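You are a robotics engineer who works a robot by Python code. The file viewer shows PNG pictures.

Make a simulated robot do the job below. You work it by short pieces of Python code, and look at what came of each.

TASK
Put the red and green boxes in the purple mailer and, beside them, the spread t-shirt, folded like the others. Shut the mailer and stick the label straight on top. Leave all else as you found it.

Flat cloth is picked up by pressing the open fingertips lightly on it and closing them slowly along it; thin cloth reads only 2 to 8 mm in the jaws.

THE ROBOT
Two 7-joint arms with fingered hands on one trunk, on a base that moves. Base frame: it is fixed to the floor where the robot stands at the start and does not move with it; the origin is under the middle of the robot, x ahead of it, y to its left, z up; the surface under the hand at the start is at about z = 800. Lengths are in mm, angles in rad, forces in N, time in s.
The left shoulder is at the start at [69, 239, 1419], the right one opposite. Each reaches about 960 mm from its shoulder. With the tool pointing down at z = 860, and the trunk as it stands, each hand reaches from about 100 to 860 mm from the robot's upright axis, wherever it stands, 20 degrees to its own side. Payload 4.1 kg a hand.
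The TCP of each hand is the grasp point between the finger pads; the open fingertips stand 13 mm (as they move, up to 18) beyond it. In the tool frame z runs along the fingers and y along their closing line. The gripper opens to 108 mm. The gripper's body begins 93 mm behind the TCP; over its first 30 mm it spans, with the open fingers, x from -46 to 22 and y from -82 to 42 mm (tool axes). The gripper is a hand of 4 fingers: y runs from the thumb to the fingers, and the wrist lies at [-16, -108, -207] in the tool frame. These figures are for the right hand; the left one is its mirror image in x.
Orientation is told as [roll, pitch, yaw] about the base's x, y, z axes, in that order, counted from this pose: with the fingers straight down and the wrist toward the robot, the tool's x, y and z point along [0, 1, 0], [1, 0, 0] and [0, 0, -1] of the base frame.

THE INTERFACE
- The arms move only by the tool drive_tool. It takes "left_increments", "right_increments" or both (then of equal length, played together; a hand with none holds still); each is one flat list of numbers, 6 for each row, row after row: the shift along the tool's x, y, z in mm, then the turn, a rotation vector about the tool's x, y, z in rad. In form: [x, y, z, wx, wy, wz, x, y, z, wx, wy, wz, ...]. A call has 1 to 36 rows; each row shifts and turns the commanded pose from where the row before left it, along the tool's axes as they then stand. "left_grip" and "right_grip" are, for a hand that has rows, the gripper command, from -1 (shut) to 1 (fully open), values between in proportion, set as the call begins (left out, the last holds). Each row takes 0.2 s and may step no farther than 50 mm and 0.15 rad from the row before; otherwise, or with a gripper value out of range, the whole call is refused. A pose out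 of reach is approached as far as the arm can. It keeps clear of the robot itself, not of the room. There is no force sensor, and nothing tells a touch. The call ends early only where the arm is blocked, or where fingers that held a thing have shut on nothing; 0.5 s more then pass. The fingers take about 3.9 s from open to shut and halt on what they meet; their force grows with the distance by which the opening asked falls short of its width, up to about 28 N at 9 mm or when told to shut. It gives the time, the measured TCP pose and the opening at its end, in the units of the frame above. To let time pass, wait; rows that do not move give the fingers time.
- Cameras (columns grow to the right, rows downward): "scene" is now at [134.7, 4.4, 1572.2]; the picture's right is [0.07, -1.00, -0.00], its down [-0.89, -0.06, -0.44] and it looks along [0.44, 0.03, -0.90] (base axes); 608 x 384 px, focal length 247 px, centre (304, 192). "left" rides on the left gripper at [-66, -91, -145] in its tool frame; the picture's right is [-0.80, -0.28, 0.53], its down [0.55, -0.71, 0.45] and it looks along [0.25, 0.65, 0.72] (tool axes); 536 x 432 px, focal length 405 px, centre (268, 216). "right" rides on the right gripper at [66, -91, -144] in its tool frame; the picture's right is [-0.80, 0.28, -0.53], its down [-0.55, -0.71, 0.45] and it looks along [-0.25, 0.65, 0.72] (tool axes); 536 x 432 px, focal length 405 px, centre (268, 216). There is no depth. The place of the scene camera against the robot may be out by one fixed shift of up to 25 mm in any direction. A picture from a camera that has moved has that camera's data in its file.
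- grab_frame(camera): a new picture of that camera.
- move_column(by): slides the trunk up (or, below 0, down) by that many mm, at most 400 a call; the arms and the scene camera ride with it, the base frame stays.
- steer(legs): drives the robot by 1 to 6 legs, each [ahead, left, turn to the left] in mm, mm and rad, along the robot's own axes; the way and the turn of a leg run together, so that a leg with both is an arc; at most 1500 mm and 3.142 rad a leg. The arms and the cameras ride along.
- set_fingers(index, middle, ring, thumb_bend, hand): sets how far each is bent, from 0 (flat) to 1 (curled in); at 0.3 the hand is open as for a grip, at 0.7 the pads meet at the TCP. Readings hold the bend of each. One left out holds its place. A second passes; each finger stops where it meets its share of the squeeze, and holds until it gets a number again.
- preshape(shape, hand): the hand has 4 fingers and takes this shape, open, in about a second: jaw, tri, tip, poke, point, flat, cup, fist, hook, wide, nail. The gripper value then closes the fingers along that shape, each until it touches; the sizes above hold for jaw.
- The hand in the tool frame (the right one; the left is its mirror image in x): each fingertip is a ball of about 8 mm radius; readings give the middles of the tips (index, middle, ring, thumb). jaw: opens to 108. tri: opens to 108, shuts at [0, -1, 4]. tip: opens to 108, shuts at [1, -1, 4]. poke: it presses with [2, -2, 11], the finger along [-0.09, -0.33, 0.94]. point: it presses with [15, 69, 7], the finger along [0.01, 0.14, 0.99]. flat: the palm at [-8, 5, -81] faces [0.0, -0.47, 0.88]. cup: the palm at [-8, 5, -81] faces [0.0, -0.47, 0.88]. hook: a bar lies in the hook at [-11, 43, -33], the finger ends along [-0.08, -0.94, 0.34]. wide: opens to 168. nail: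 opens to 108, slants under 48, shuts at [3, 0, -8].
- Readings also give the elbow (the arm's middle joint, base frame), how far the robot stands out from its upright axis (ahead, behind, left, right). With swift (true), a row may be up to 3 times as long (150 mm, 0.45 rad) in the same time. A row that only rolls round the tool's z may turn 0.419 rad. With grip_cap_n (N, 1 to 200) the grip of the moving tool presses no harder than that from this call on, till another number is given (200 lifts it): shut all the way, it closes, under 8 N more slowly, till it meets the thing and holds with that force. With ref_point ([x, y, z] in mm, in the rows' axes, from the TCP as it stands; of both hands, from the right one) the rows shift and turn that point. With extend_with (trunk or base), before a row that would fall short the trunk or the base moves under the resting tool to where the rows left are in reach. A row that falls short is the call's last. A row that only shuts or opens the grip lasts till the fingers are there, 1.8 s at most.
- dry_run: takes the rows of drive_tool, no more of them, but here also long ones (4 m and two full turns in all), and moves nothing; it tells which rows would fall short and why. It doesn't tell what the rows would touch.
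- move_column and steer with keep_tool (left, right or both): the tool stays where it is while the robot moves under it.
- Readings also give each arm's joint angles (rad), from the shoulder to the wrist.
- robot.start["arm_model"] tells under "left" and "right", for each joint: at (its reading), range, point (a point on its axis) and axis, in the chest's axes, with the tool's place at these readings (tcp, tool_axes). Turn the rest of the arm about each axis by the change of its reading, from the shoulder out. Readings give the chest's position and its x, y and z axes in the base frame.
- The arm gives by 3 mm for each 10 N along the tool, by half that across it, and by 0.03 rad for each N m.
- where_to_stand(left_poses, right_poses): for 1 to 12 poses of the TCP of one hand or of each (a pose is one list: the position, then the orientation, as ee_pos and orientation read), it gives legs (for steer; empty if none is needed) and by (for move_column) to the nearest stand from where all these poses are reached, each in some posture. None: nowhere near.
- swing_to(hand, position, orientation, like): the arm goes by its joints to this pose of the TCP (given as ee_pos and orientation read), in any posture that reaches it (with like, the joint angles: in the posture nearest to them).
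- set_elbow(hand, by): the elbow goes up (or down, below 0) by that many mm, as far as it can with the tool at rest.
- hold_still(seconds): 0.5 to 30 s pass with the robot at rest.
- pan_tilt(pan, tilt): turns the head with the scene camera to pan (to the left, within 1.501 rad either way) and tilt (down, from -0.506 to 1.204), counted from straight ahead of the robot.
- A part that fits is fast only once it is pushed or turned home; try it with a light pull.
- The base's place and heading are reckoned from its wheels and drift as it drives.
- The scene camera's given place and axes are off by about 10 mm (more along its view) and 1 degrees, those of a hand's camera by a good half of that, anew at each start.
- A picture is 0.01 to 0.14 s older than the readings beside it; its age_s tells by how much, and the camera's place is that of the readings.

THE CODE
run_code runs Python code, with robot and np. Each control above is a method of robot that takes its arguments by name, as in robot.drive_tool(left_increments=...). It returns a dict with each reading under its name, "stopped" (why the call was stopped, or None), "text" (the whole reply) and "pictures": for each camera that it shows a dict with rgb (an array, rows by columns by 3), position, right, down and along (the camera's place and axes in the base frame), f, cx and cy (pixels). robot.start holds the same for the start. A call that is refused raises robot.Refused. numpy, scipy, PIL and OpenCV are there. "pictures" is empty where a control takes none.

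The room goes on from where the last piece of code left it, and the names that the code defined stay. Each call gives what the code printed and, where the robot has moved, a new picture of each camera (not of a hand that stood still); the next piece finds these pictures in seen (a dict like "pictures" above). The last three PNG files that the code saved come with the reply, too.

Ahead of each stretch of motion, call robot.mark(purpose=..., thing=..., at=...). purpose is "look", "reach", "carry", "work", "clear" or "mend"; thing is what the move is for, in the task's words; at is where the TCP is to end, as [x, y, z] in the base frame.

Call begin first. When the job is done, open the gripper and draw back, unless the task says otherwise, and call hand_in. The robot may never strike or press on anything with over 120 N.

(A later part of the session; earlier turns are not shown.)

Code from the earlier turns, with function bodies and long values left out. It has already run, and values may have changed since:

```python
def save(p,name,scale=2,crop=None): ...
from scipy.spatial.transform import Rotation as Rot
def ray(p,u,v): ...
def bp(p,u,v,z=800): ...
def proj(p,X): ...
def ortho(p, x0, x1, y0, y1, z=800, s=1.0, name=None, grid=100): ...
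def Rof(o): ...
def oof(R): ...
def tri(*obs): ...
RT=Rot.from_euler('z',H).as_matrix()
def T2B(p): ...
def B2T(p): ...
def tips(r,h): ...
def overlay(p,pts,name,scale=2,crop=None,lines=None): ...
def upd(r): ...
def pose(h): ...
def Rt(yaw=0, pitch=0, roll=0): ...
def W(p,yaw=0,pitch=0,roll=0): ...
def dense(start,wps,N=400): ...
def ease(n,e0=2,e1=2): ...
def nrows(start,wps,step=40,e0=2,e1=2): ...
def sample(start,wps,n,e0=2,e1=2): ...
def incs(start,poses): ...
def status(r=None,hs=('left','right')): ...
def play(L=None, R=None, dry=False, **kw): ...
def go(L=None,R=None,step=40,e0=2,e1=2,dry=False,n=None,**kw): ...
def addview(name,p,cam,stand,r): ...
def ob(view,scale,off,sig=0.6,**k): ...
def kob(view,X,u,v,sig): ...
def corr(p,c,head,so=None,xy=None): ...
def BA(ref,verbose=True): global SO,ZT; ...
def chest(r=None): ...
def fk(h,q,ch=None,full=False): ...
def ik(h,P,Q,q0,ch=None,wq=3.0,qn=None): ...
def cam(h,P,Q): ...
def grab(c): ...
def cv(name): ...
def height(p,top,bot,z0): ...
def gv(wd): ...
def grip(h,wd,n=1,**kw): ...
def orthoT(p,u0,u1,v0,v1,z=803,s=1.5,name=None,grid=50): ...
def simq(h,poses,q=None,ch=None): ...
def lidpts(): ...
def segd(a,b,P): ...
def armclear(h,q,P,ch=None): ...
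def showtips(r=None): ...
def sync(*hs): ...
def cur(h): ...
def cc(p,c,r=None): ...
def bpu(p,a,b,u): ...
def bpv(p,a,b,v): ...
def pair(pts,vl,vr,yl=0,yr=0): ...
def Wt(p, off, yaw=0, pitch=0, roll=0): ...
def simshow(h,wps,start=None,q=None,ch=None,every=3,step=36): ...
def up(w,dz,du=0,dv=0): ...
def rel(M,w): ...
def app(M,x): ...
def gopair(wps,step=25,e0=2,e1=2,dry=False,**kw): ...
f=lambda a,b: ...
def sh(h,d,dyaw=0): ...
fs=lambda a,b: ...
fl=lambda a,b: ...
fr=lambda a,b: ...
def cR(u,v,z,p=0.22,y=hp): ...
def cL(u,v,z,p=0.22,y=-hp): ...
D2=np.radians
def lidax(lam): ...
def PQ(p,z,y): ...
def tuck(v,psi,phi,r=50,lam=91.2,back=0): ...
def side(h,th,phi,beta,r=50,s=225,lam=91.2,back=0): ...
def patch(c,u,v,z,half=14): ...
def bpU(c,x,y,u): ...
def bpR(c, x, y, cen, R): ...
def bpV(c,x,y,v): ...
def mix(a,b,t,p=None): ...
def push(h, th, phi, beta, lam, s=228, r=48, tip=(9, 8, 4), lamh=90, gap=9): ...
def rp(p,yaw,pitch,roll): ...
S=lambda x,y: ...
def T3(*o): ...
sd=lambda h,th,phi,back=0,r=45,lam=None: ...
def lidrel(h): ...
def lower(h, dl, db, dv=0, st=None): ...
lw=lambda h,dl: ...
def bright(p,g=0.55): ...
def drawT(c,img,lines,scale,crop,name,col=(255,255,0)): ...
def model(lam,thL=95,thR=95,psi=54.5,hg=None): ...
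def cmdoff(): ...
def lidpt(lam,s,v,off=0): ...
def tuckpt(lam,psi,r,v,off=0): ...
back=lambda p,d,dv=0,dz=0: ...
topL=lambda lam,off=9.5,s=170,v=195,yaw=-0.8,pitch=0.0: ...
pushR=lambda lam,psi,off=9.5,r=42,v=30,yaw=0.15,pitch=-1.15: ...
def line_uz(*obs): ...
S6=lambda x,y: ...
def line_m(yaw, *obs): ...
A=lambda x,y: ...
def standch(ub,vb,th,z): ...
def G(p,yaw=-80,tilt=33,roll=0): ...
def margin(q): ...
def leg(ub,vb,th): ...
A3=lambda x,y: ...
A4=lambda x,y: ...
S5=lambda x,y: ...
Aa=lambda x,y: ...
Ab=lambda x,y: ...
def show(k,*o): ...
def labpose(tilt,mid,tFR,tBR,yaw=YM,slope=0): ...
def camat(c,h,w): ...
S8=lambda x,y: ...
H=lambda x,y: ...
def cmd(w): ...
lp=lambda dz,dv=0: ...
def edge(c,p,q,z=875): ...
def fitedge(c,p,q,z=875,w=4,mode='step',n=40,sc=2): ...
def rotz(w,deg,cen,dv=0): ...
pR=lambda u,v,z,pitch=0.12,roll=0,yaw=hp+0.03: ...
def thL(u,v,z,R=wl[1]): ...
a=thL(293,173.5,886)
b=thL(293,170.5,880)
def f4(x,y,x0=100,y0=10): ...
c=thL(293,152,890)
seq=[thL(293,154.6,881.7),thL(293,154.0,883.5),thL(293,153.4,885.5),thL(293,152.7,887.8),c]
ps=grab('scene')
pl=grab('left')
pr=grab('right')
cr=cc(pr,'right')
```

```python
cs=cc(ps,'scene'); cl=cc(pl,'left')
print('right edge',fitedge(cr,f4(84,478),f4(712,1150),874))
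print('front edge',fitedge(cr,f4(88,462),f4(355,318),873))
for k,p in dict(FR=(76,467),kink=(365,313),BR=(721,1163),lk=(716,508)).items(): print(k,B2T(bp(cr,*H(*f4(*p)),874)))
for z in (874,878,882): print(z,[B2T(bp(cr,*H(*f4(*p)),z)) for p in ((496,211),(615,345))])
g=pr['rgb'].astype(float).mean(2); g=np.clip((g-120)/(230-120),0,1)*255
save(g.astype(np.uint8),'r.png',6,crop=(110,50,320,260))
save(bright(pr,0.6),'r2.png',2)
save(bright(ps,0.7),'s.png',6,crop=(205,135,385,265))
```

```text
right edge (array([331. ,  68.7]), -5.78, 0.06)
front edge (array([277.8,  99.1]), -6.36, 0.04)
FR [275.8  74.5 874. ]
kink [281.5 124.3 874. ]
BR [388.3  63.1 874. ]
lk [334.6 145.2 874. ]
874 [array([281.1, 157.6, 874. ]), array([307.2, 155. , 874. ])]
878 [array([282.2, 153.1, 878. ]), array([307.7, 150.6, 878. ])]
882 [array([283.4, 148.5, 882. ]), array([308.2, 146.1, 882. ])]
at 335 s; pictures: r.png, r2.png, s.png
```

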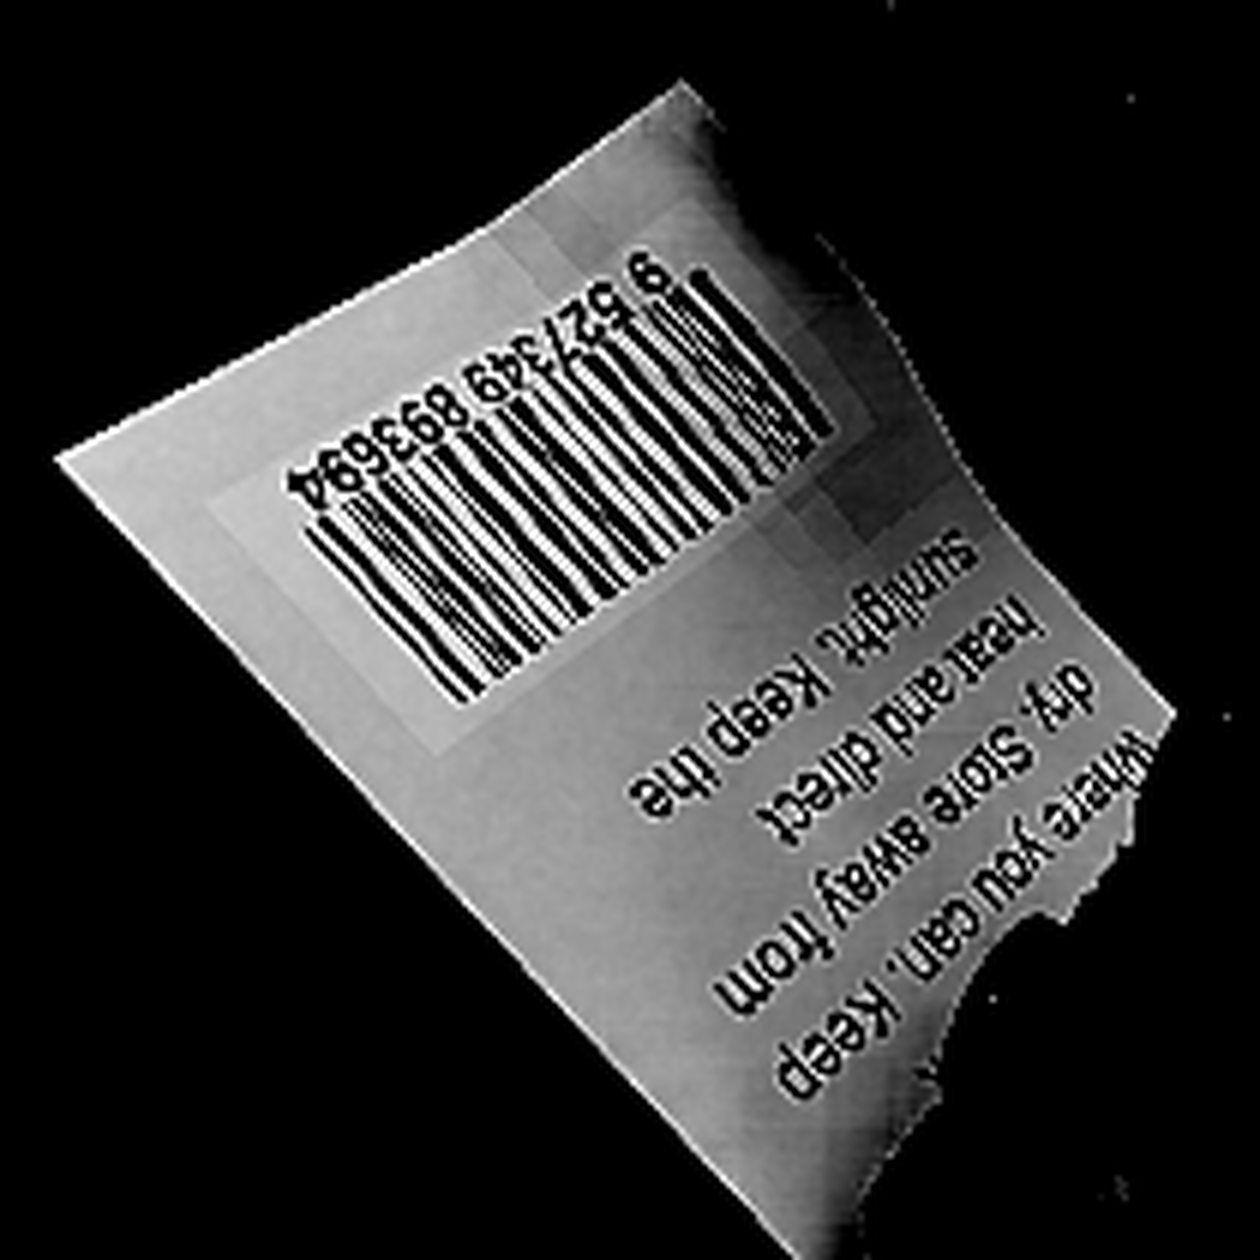

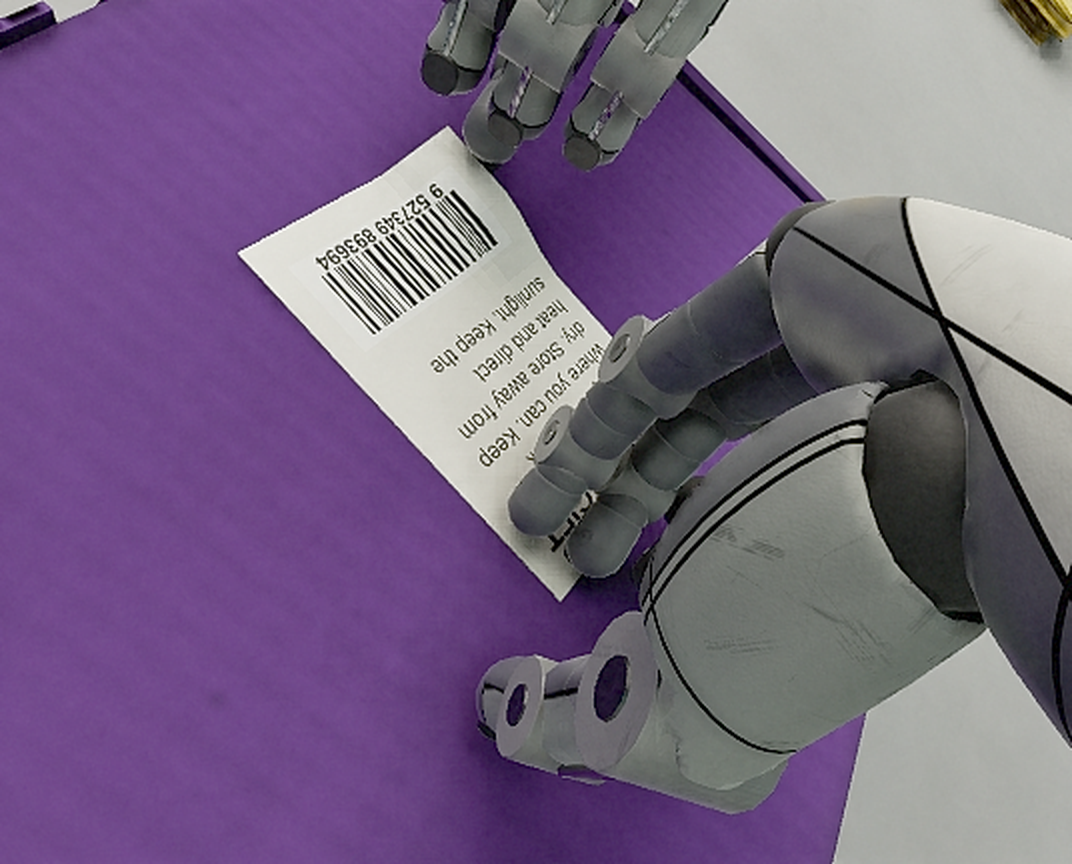

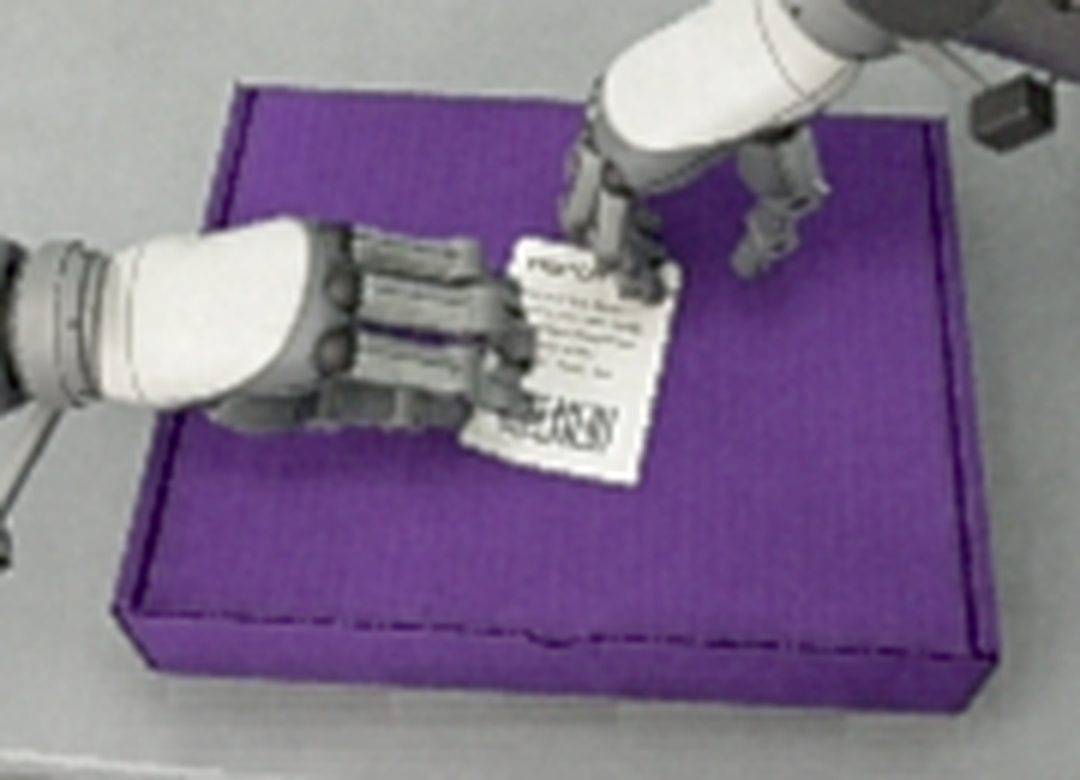

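```python
def f6(x,y): return (2*(205+x/6),2*(135+y/6))
print('back',fitedge(cs,f6(260,88),f6(570,101),875,w=3))
print('back2',fitedge(cs,f6(850,117),f6(935,120),875,w=3,n=12))
print('right',fitedge(cs,f6(946,130),f6(998,645),875,w=2))
print('left',fitedge(cs,f6(150,440),f6(114,600),875,w=2),fitedge(cs,f6(236,95),f6(207,220),875,w=2))
print('front bottom',fitedge(cs,f6(165,668),f6(950,713),802,w=3))
print('label right',fitedge(cs,f6(677,310),f6(637,478),874,w=2))
for k,p in dict(BL=(238,85),BR=(945,120),FL=(112,607),FR=(1000,660)).items(): print(k,B2T(bp(cs,*H(*f6(*p)),875)))
print('rim in right cam',fitedge(cr,(705,66),(825,195),875,w=3))
print('back in right cam',fitedge(cr,(862,725),(835,860),875,w=4))
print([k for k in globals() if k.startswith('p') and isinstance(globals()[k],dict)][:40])
```

```text
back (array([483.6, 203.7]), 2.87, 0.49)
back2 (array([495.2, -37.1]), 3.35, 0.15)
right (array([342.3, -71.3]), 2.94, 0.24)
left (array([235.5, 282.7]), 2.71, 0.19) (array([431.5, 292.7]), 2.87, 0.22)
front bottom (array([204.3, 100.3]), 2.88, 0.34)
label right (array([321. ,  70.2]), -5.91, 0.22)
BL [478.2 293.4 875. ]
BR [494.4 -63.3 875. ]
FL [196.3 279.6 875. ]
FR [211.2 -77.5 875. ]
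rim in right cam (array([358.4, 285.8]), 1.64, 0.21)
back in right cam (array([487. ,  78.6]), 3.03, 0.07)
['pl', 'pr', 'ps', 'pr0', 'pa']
at 335 s; pictures: none, as the robot has not moved
```

```python
Pm,Rm=pose('left'); Rc=cur('left')[1]
GRV=Rm.T@(T2B([294,147.4,882])-Pm); print('groove in tool',GRV)
HG=np.array([294,123.3,874.]); ya=D2(-5.85)
eo=np.array([-np.sin(ya),np.cos(ya),0]); eu=np.array([np.cos(ya),np.sin(ya),0])
HG=np.array([294,147.4,882])-eo*24.1-np.array([0,0,8.0]); print(HG)
def Rtilt(dt): return Rot.from_rotvec(T2B(eu)*D2(dt)).as_matrix()@Rc   # dt>0 steeper
def arcL(th,r=24.0,dt=0,du=0):
    R=Rtilt(dt); e=HG+eu*du+eo*r*np.cos(D2(th))+np.array([0,0,r*np.sin(D2(th))])
    return (T2B(e)-R@GRV,R)
for dt in (0,-10,10):
    z=B2T(Rtilt(dt)[:,2]*1000)/1000; print(dt,z,np.degrees(np.arcsin(-z[2])))
print(B2T(arcL(18.4,25.3)[0]),B2T(cur('left')[0]))
seq=[arcL(th,24.2,-(th-18)/37*5) for th in np.linspace(23,55,7)]
print([B2T(s[0]).tolist() for s in seq])
r=play(seq,None,dry=True)
```

```text
groove in tool [ -0.1 -24.   11.9]
[291.5 123.4 874. ]
0 [ 0.2 -0.8 -0.6] 38.06397498068055
-10 [ 0.2 -0.9 -0.5] 28.6244204781911
10 [ 0.2 -0.6 -0.7] 47.33110217178839
[290.8 141.1 907.8] [290.  140.5 907.9]
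[[290.61869026521714, 139.7179789594739, 909.3611653906394], [290.5525411726439, 139.07235768081924, 911.4662719287066], [290.4676880881488, 138.24418370626617, 913.4678227701538], [290.36514924119615, 137.24339504982345, 915.3490942232763], [290.24609674722393, 136.0814316668761, 917.0943689861816], [290.11184641399484, 134.7711359632253, 918.6890721433363], [289.96384630368647, 133.32664116002894, 920.1198972764142]]
every row is in reach
left fingertips at the last pose, as now bent (base frame): [[302.0, 38.0, 933.0], [321.0, 35.0, 935.0], [339.0, 36.0, 940.0], [320.0, 60.0, 901.0]]
at 335 s; pictures: scene
```

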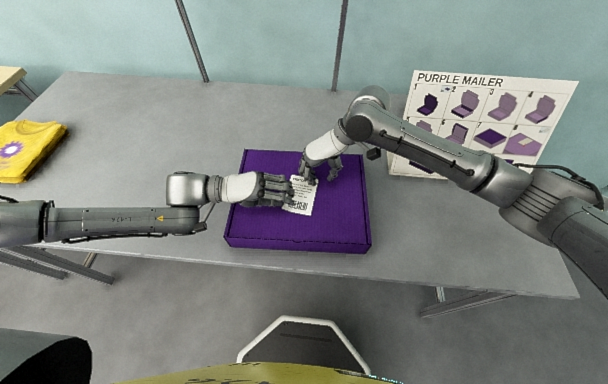

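```python
robot.mark(purpose='mend',thing='label',at=[float(x) for x in seq[-1][0]])
r=play(seq,None)
status(); showtips()
ps=grab('scene'); pl=grab('left'); pr=grab('right')
cr=cc(pr,'right')
save(bright(pr,0.6),'r.png',4,crop=(100,10,370,310)); save(bright(pl,0.7),'l.png',4,crop=(170,230,450,432))
```

```text
t 336.8 stopped None base [-147.9, 91.1, -0.273] chest z 1309.3
left T [289.7 132.9 920.1] rpy [0.243, -0.965, -1.627] w 24.8 elb [  65.   582.4 1113. ] q [0.464, 0.997, -1.333, 1.806, 0.222, 0.689, 0.328]
right T [380.7  52.6 890. ] rpy [0.0, 0.112, 1.757] w 28.4 elb [ 212.5 -310.6 1098. ] q [0.829, 0.506, -1.002, 1.777, 1.25, -1.25, -0.559]
left tips [[280.6, 117.0, 933.5], [299.6, 118.5, 934.7], [317.0, 124.8, 939.6], [291.9, 142.6, 900.6]] tool [[-9.4, 20.3, 3.7], [9.6, 19.9, 5.5], [28.2, 19.8, 1.1], [0.8, -21.6, 3.3]]
right tips [[367.4, 73.6, 882.5], [386.2, 76.5, 884.4], [403.5, 80.0, 888.1], [386.2, 30.1, 889.4]] tool [[9.1, 23.7, 4.9], [-9.9, 22.9, 3.1], [-27.5, 22.7, -0.6], [-1.3, -23.0, 3.2]]
at 337 s; pictures: scene, left, r.png, l.png
```

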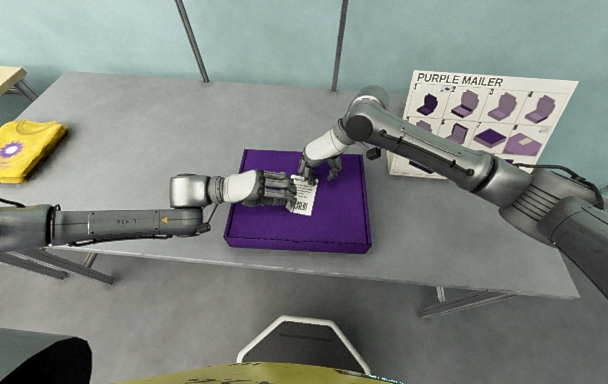

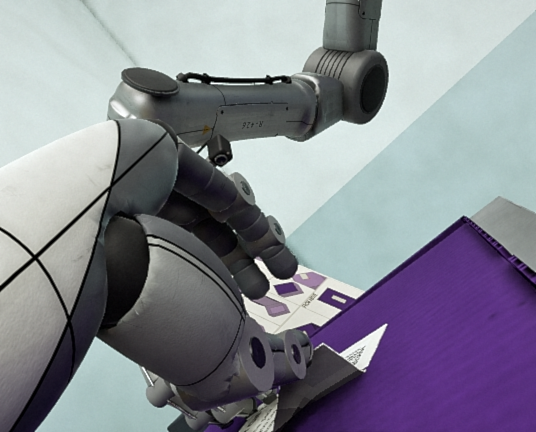

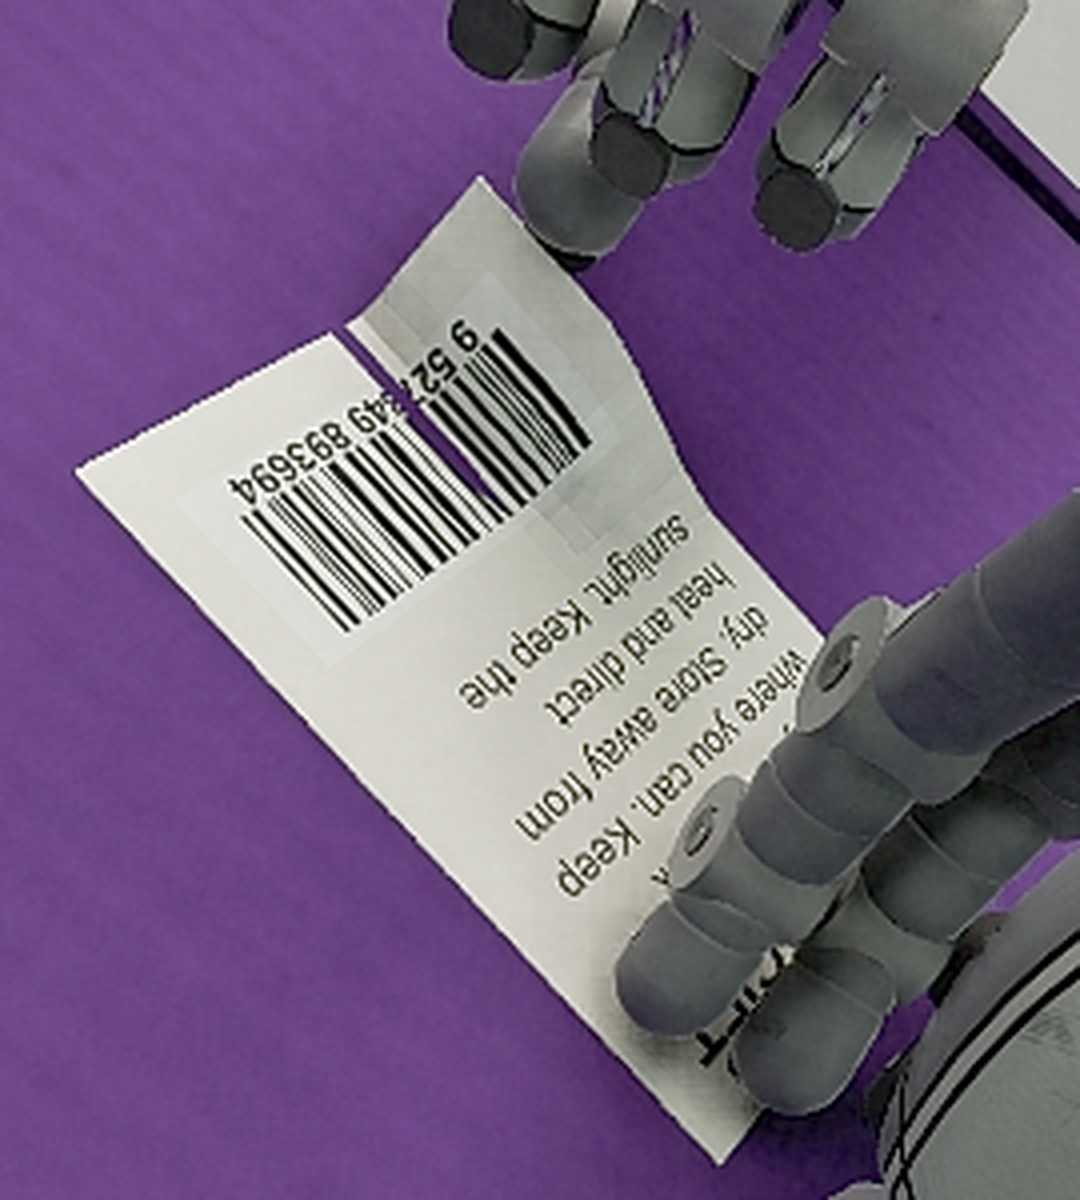

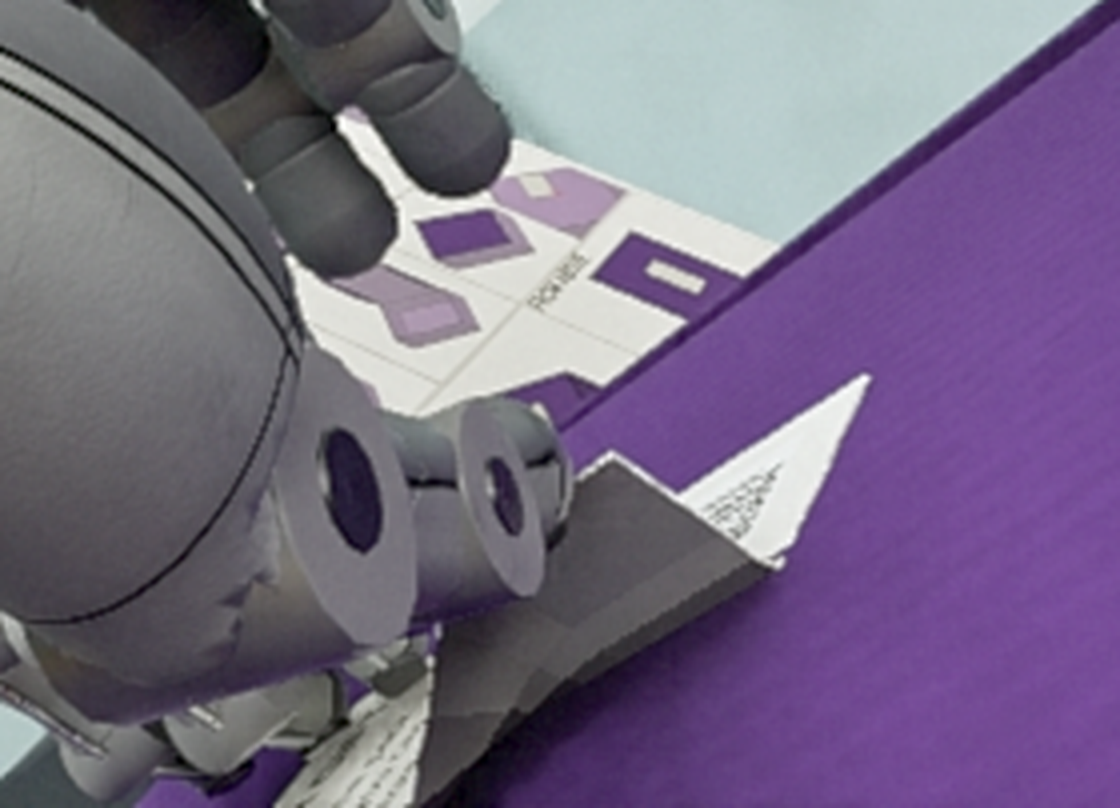

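```python
TH=np.array([1.0,-21.5,3.2])
def ballL(o,z,dt=0,du=0,off=TH):
    R=Rtilt(dt); e=HG+eu*du+eo*o+np.array([0,0,z]); return (T2B(e)-R@off,R)
seq=[arcL(th,24.1,-5-(th-55)/50*7.5) for th in np.linspace(62,105,7)]
w=seq[-1]; c=B2T(w[0]+w[1]@TH)-HG; print('ball',c@eu,c@eo,c[2]); du0=float(c@eu)
seq+=[ballL(0.6,27.5,-12.5,du0),ballL(2,25,-12,du0+0.5),ballL(4.5,22.5,-11,du0+1.5),ballL(7.5,20,-9,du0+3),ballL(10.5,17.5,-6,du0+5)]
r=play(seq,None,dry=True)
robot.mark(purpose='mend',thing='label',at=[float(x) for x in seq[-1][0]])
r=play(seq,None)
status(); showtips()
ps=grab('scene'); pl=grab('left'); pr=grab('right')
cr=cc(pr,'right')
save(bright(pr,0.6),'r.png',4,crop=(100,10,370,310)); save(bright(pl,0.7),'l.png',4,crop=(170,230,450,432))
```

```text
ball -1.2593686521818528 0.31695117464206096 29.433530207822287
every row is in reach
left fingertips at the last pose, as now bent (base frame): [[304.0, 28.0, 924.0], [323.0, 25.0, 926.0], [340.0, 26.0, 931.0], [321.0, 50.0, 892.0]]
t 339.6 stopped None base [-147.9, 91.1, -0.273] chest z 1309.3
left T [294.  124.  910.9] rpy [0.241, -0.983, -1.627] w 24.8 elb [  67.9  571.8 1101. ] q [0.463, 0.955, -1.335, 1.761, 0.222, 0.71, 0.325]
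right T [380.8  52.6 889.6] rpy [-0.002, 0.112, 1.757] w 29.9 elb [ 212.5 -310.6 1098. ] q [0.827, 0.506, -1.004, 1.778, 1.248, -1.25, -0.559]
left tips [[284.8, 108.4, 924.6], [303.8, 109.9, 925.8], [321.2, 116.2, 930.5], [296.1, 133.4, 891.3]] tool [[-9.4, 20.3, 3.7], [9.6, 19.9, 5.5], [28.2, 19.8, 1.1], [0.8, -21.6, 3.3]]
right tips [[367.3, 73.3, 883.0], [386.4, 75.1, 883.4], [403.6, 79.9, 887.7], [386.4, 30.0, 889.0]] tool [[9.4, 23.5, 4.0], [-9.7, 21.7, 3.8], [-27.5, 22.7, -0.6], [-1.3, -23.0, 3.2]]
at 340 s; pictures: scene, left, r.png, l.png
```

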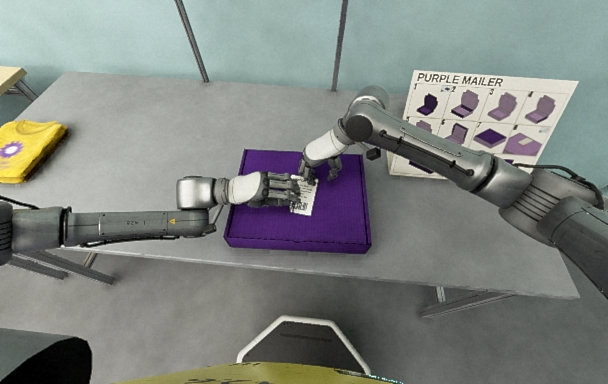

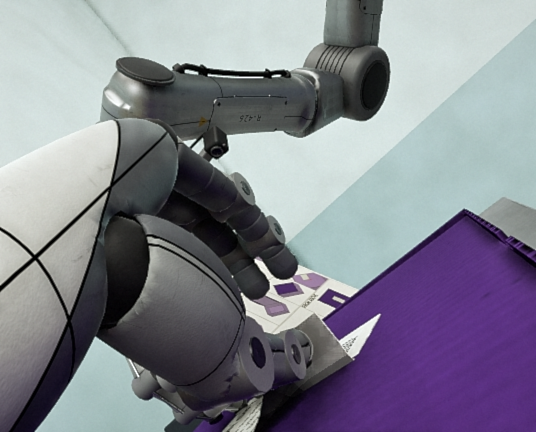

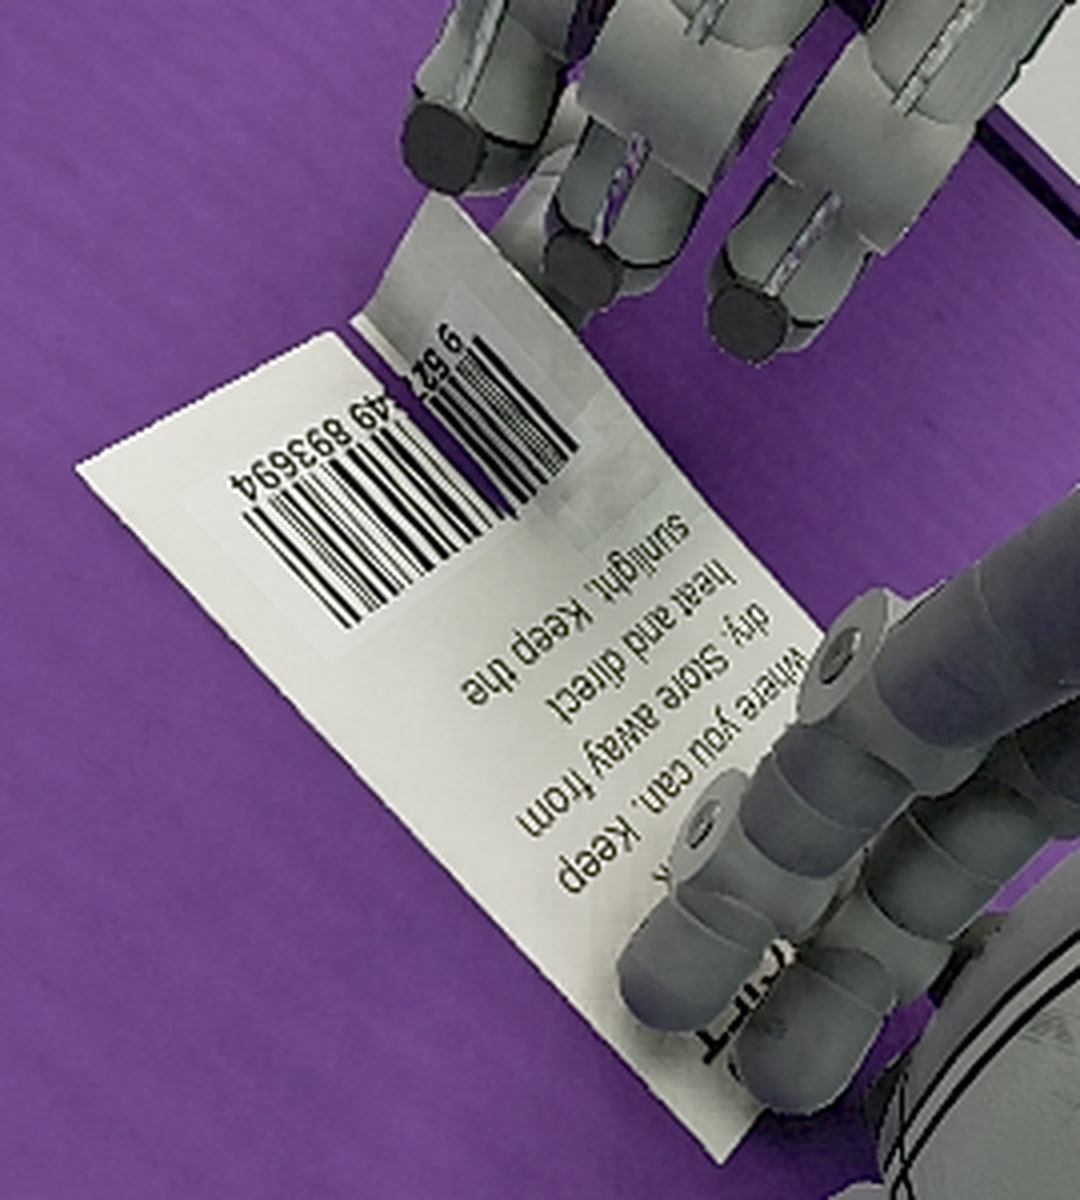

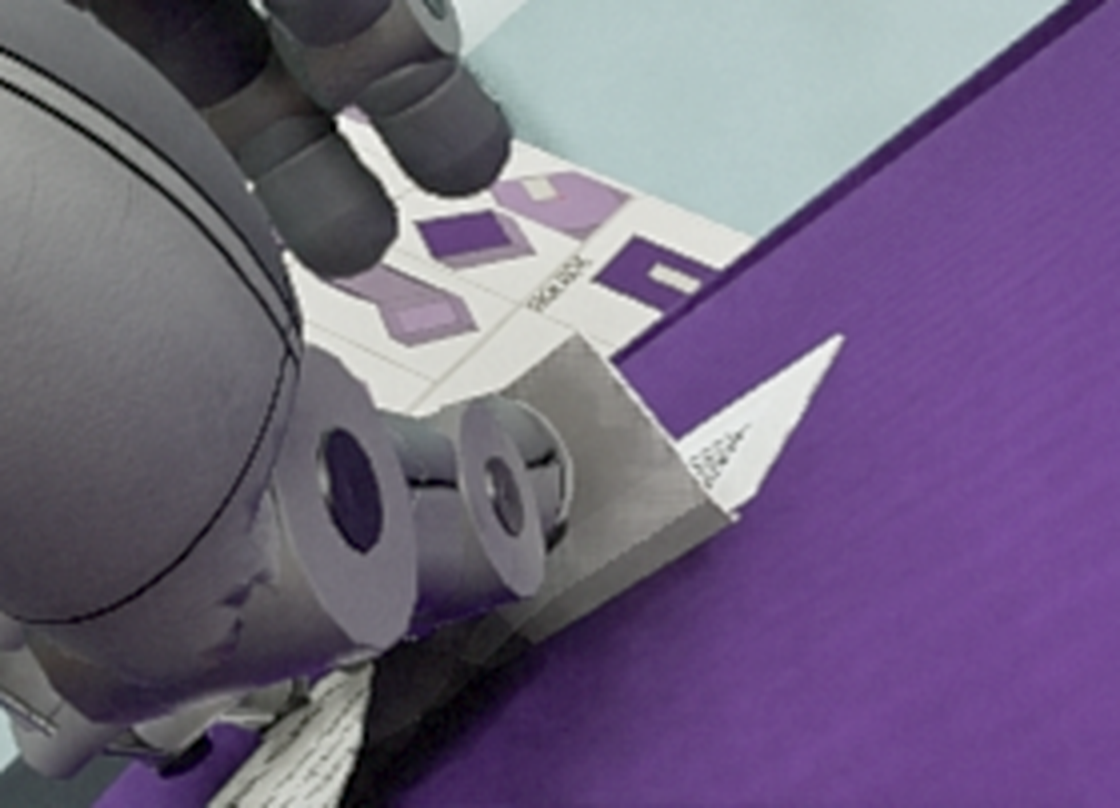

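```python
seq=[]
for t in ease(7,1,1):
    seq.append(ballL(10.5+(15.0-10.5)*t,17.4+(12.8-17.4)*t,-6+28*t,du0+5+2.5*t))
THS=np.array([-1.0,-9.0,3.0])
seq2=[ballL(15.0,12.8,22,du0+7.5,off=TH+(THS-TH)*t) for t in (0,0.2,0.42,0.64,0.85,1,1)]
r=play(seq+seq2,None,dry=True)
robot.mark(purpose='mend',thing='label',at=[float(x) for x in seq2[-1][0]])
r=play(seq,None); showtips()
r=play(seq2,None,left_grip=-1)
status(); showtips()
ps=grab('scene'); pl=grab('left'); pr=grab('right')
cr=cc(pr,'right')
save(bright(pr,0.6),'r.png',4,crop=(100,10,370,310)); save(bright(pl,0.7),'l.png',4,crop=(170,200,450,432))
```

```text
every row is in reach
left fingertips at the last pose, as now bent (base frame): [[309.0, 30.0, 898.0], [327.0, 26.0, 902.0], [344.0, 24.0, 909.0], [331.0, 62.0, 882.0]]
left tips [[286.5, 100.1, 903.9], [305.4, 100.6, 906.5], [322.5, 103.8, 914.4], [299.0, 137.5, 886.6]] tool [[-9.4, 20.3, 3.7], [9.6, 19.9, 5.5], [28.2, 19.8, 1.1], [0.8, -21.6, 3.3]]
right tips [[367.2, 73.4, 883.1], [386.5, 76.7, 883.7], [403.5, 80.0, 887.8], [386.2, 30.1, 889.1]] tool [[9.4, 23.5, 4.0], [-10.2, 23.1, 3.5], [-27.5, 22.7, -0.6], [-1.3, -23.0, 3.2]]
t 344.6 stopped None base [-147.9, 91.1, -0.273] chest z 1309.4
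left T [297.8 130.3 895.6] rpy [0.264, -0.503, -1.646] w 0.4 elb [ 115.6  587.1 1172. ] q [0.707, 1.07, -1.532, 1.972, 0.061, 0.197, 0.473]
right T [381.   51.9 889.8] rpy [-0.002, 0.114, 1.755] w 29.2 elb [ 212.5 -310.6 1098. ] q [0.829, 0.508, -1.004, 1.777, 1.248, -1.25, -0.559]
left tips [[292.5, 125.1, 893.2], [308.1, 125.4, 898.1], [325.3, 130.4, 902.6], [296.4, 134.6, 890.7]] tool [[-6.0, 3.7, 3.3], [10.3, 4.8, 2.6], [28.3, 1.4, 0.2], [-2.3, -6.0, 1.7]]
right tips [[367.7, 71.1, 882.9], [386.9, 75.9, 883.7], [403.8, 79.2, 887.9], [386.5, 29.3, 889.2]] tool [[9.5, 22.0, 4.4], [-10.2, 23.1, 3.5], [-27.5, 22.7, -0.6], [-1.3, -23.0, 3.2]]
at 345 s; pictures: scene, left, r.png, l.png
```

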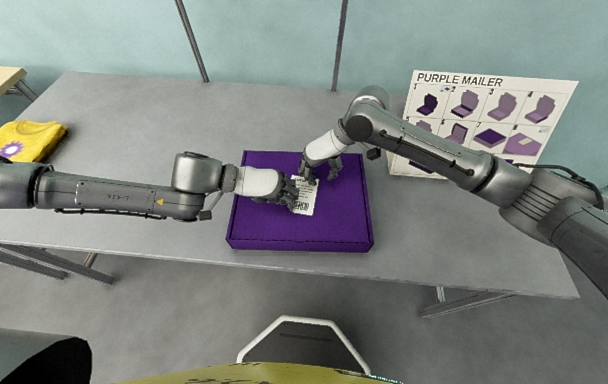

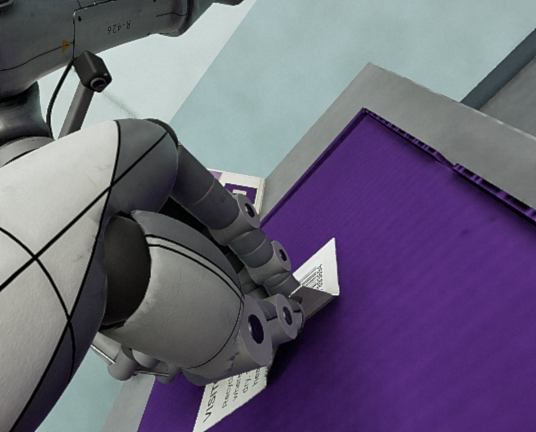

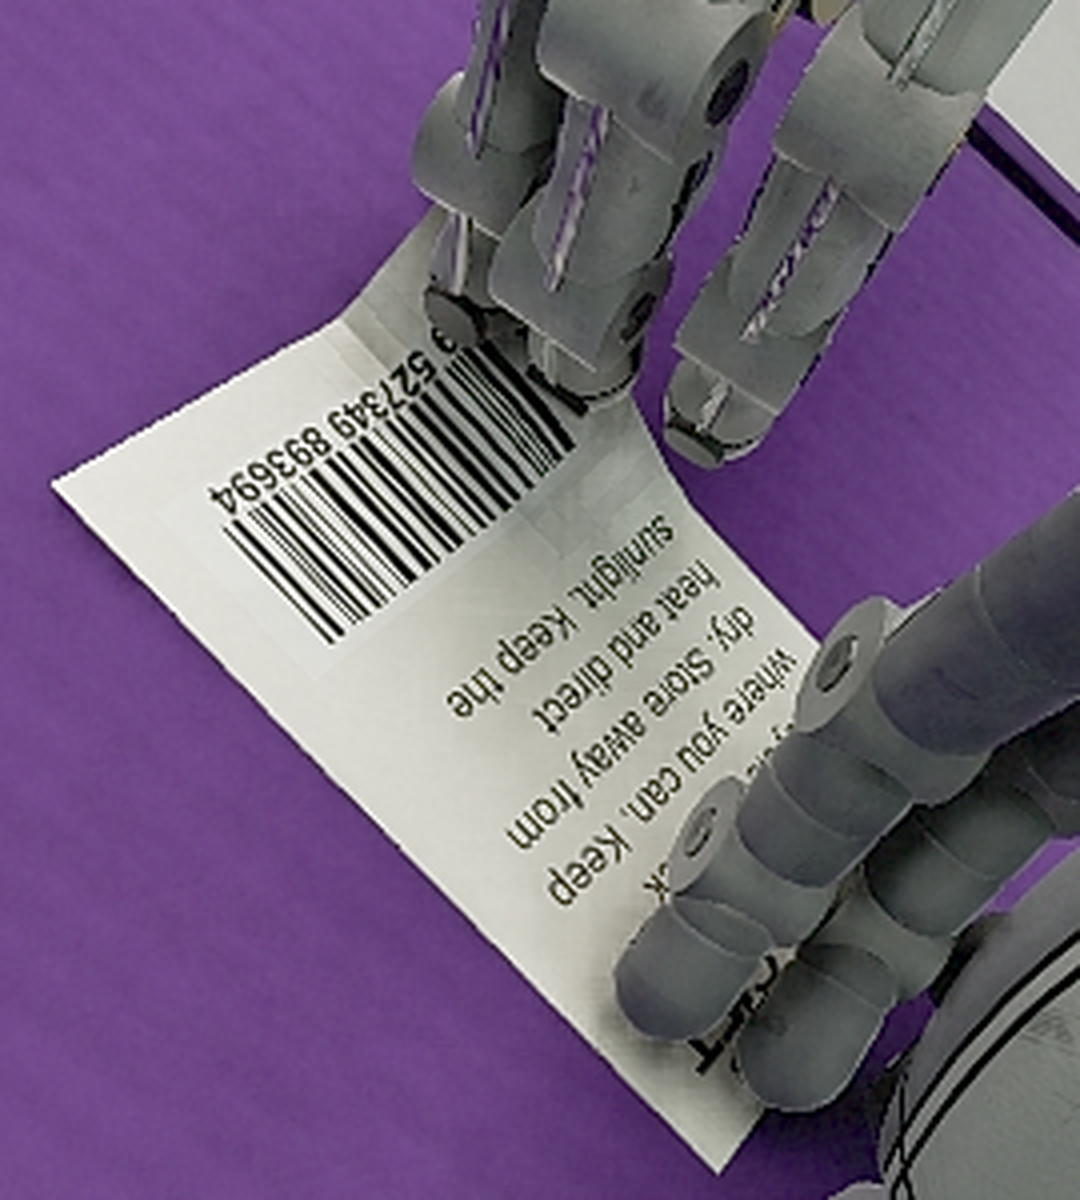

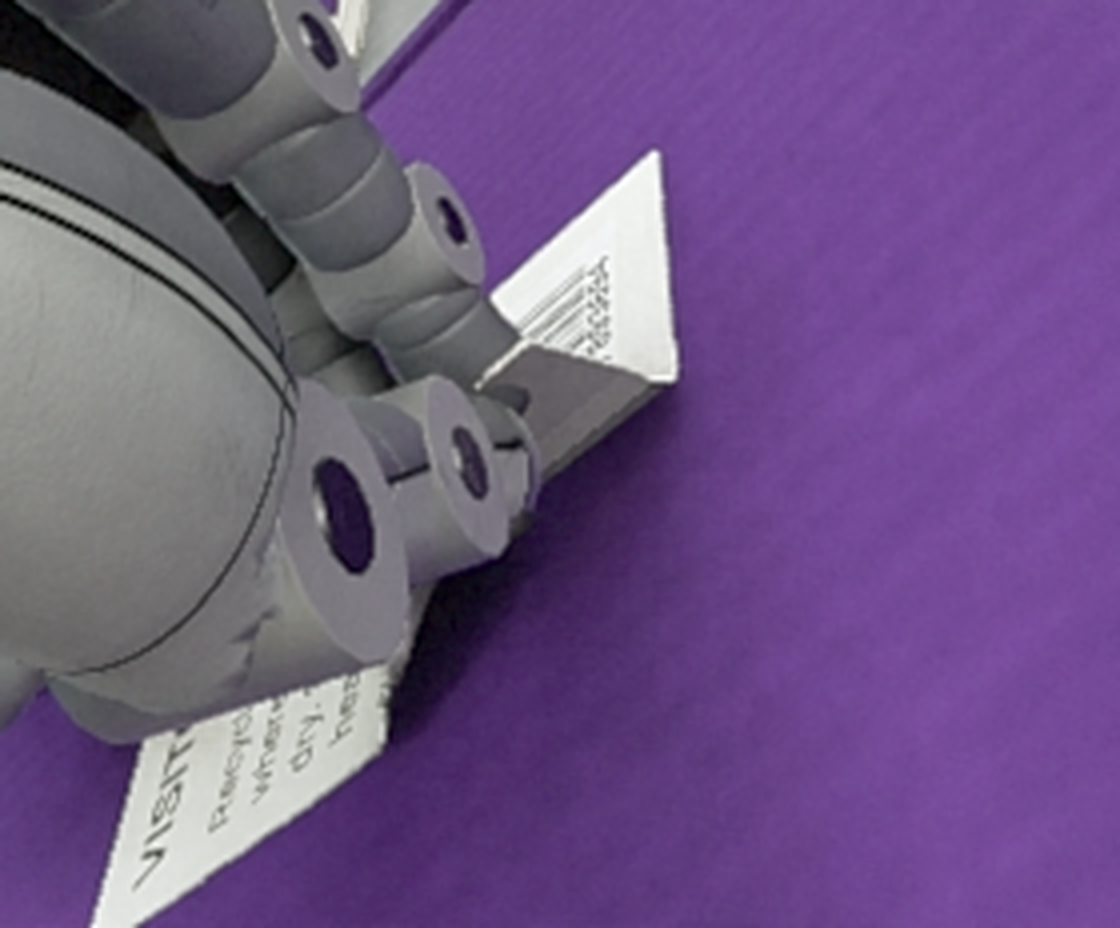

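```python
cs=cc(ps,'scene'); cl=cc(pl,'left')
print('right edge',fitedge(cr,f4(60,496),f4(708,1160),874))
print('front edge',fitedge(cr,f4(64,479),f4(320,330),873))
for k,p in dict(FR=(51,485),BR=(719,1173)).items(): print(k,B2T(bp(cr,*H(*f4(*p)),874)))
save(bright(ps,0.7),'s.png',6,crop=(205,135,385,265))
save(bright(pr,0.6),'r2.png',2)
print('back',fitedge(cs,f6(260,92),f6(570,104),875,w=3))
print('right',fitedge(cs,f6(950,135),f6(1008,650),875,w=3))
print('front bottom',fitedge(cs,f6(175,672),f6(960,715),802,w=3))
print('back in right cam',fitedge(cr,(860,725),(833,860),875,w=5))
```

```text
right edge (array([331.1,  65.3]), -4.39, 0.07)
front edge (array([277.3,  93.5]), -4.92, 0.05)
FR [275.9  69.7 874. ]
BR [388.9  61.2 874. ]
back (array([480.5, 202.7]), 4.37, 0.48)
right (array([339.7, -74.4]), 4.19, 0.66)
front bottom (array([203.8,  95.1]), 4.35, 0.31)
back in right cam (array([487.2,  77.8]), 4.58, 0.07)
at 345 s; pictures: s.png, r2.png
```

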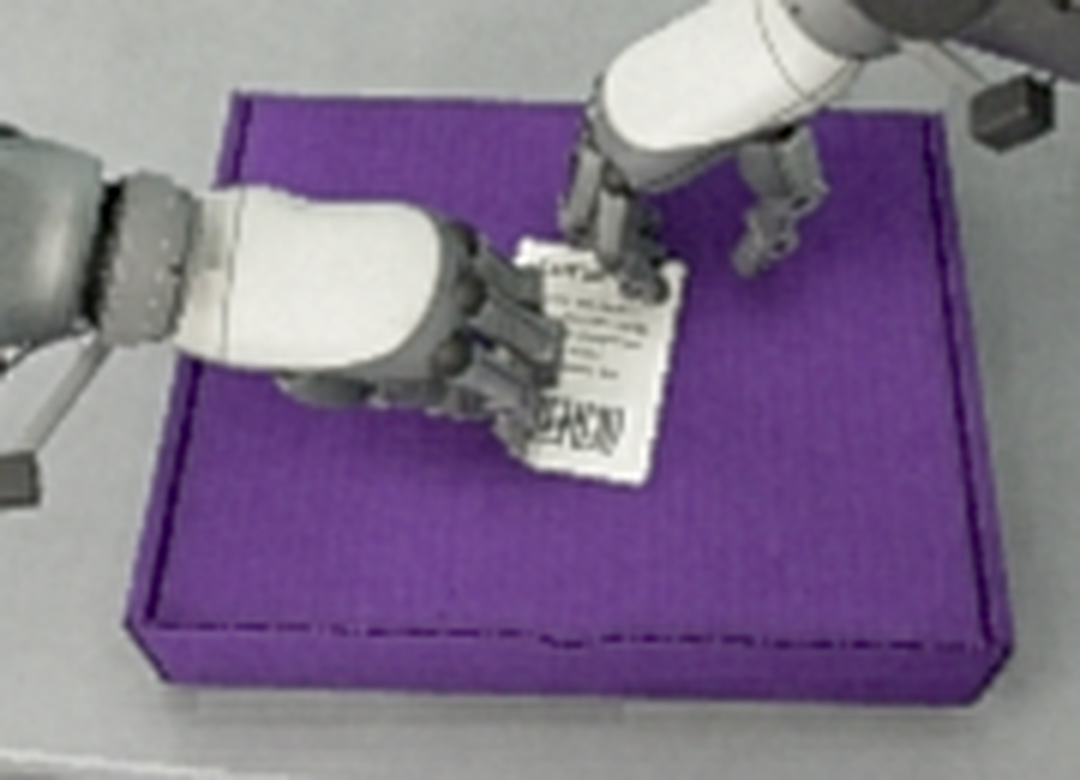

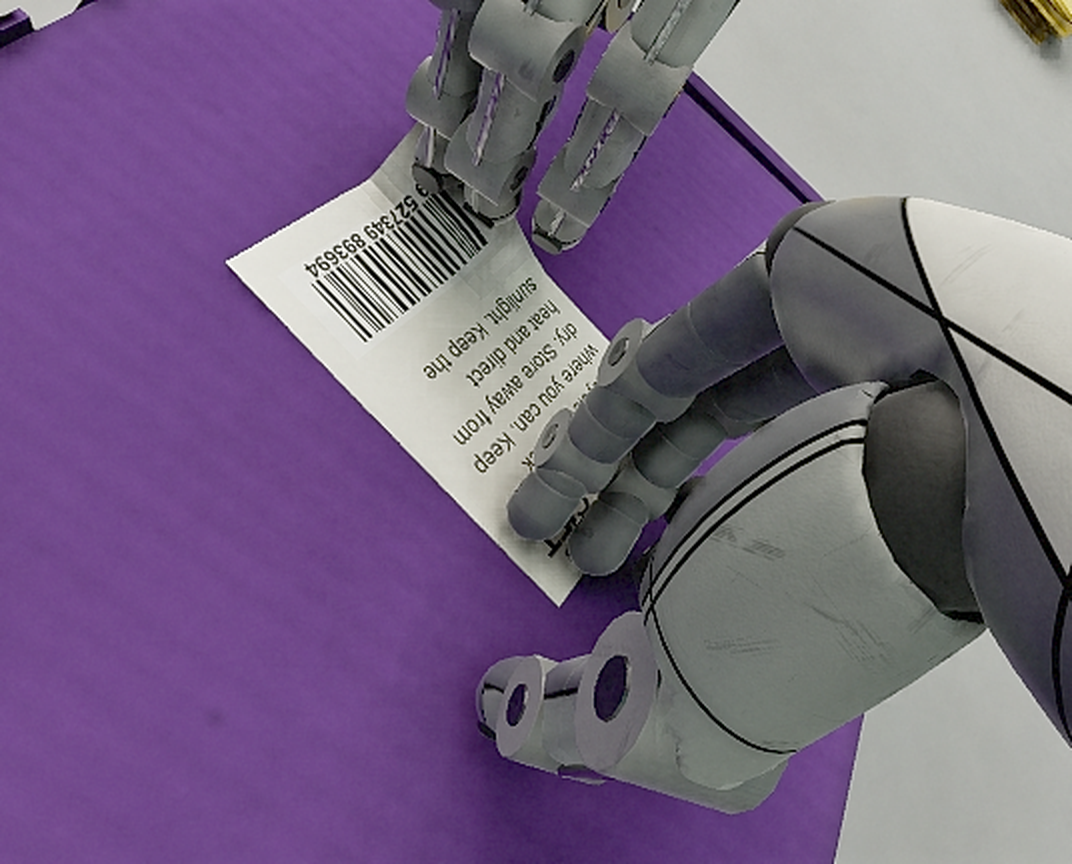

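```python
wl=cur('left'); print('cmd',B2T(wl[0]))
seq=[up(wl,z,0,-0.12*z) for z in (1.5,3.5,5.5,7.5,9,10)]
robot.mark(purpose='mend',thing='label',at=[float(x) for x in seq[-1][0]])
r=play(seq,None)
print('cmd',B2T(cur('left')[0]), np.round(oof(RT.T@cur('left')[1]),3))
status(); showtips()
ps=grab('scene'); pl=grab('left'); pr=grab('right')
cr=cc(pr,'right')
save(bright(pr,0.6),'r.png',4,crop=(100,10,370,310)); save(bright(pl,0.7),'l.png',3,crop=(150,90,536,432))
```

```text
cmd [299.  131.3 893.9]
cmd [299.  130.1 903.9] [ 0.3 -0.5 -1.6]
t 346.3 stopped None base [-147.9, 91.2, -0.273] chest z 1309.3
left T [298.1 129.4 904.5] rpy [0.262, -0.499, -1.645] w 0.0 elb [ 118.2  588.9 1178. ] q [0.724, 1.082, -1.538, 1.995, 0.063, 0.183, 0.487]
right T [380.9  52.4 889.6] rpy [0.0, 0.112, 1.755] w 31.0 elb [ 212.5 -310.6 1098. ] q [0.827, 0.508, -1.004, 1.778, 1.248, -1.25, -0.557]
left tips [[295.4, 125.1, 902.1], [305.8, 126.5, 905.6], [325.6, 129.5, 911.4], [298.1, 134.4, 899.3]] tool [[-3.4, 2.8, 3.5], [7.6, 2.5, 2.2], [28.3, 1.4, 0.2], [-0.9, -6.9, 2.0]]
right tips [[367.8, 73.7, 882.9], [386.8, 76.5, 883.5], [403.8, 79.7, 887.7], [386.5, 29.8, 889.0]] tool [[9.0, 23.9, 4.1], [-10.2, 23.1, 3.5], [-27.5, 22.7, -0.6], [-1.3, -23.0, 3.2]]
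at 346 s; pictures: scene, left, r.png, l.png
```

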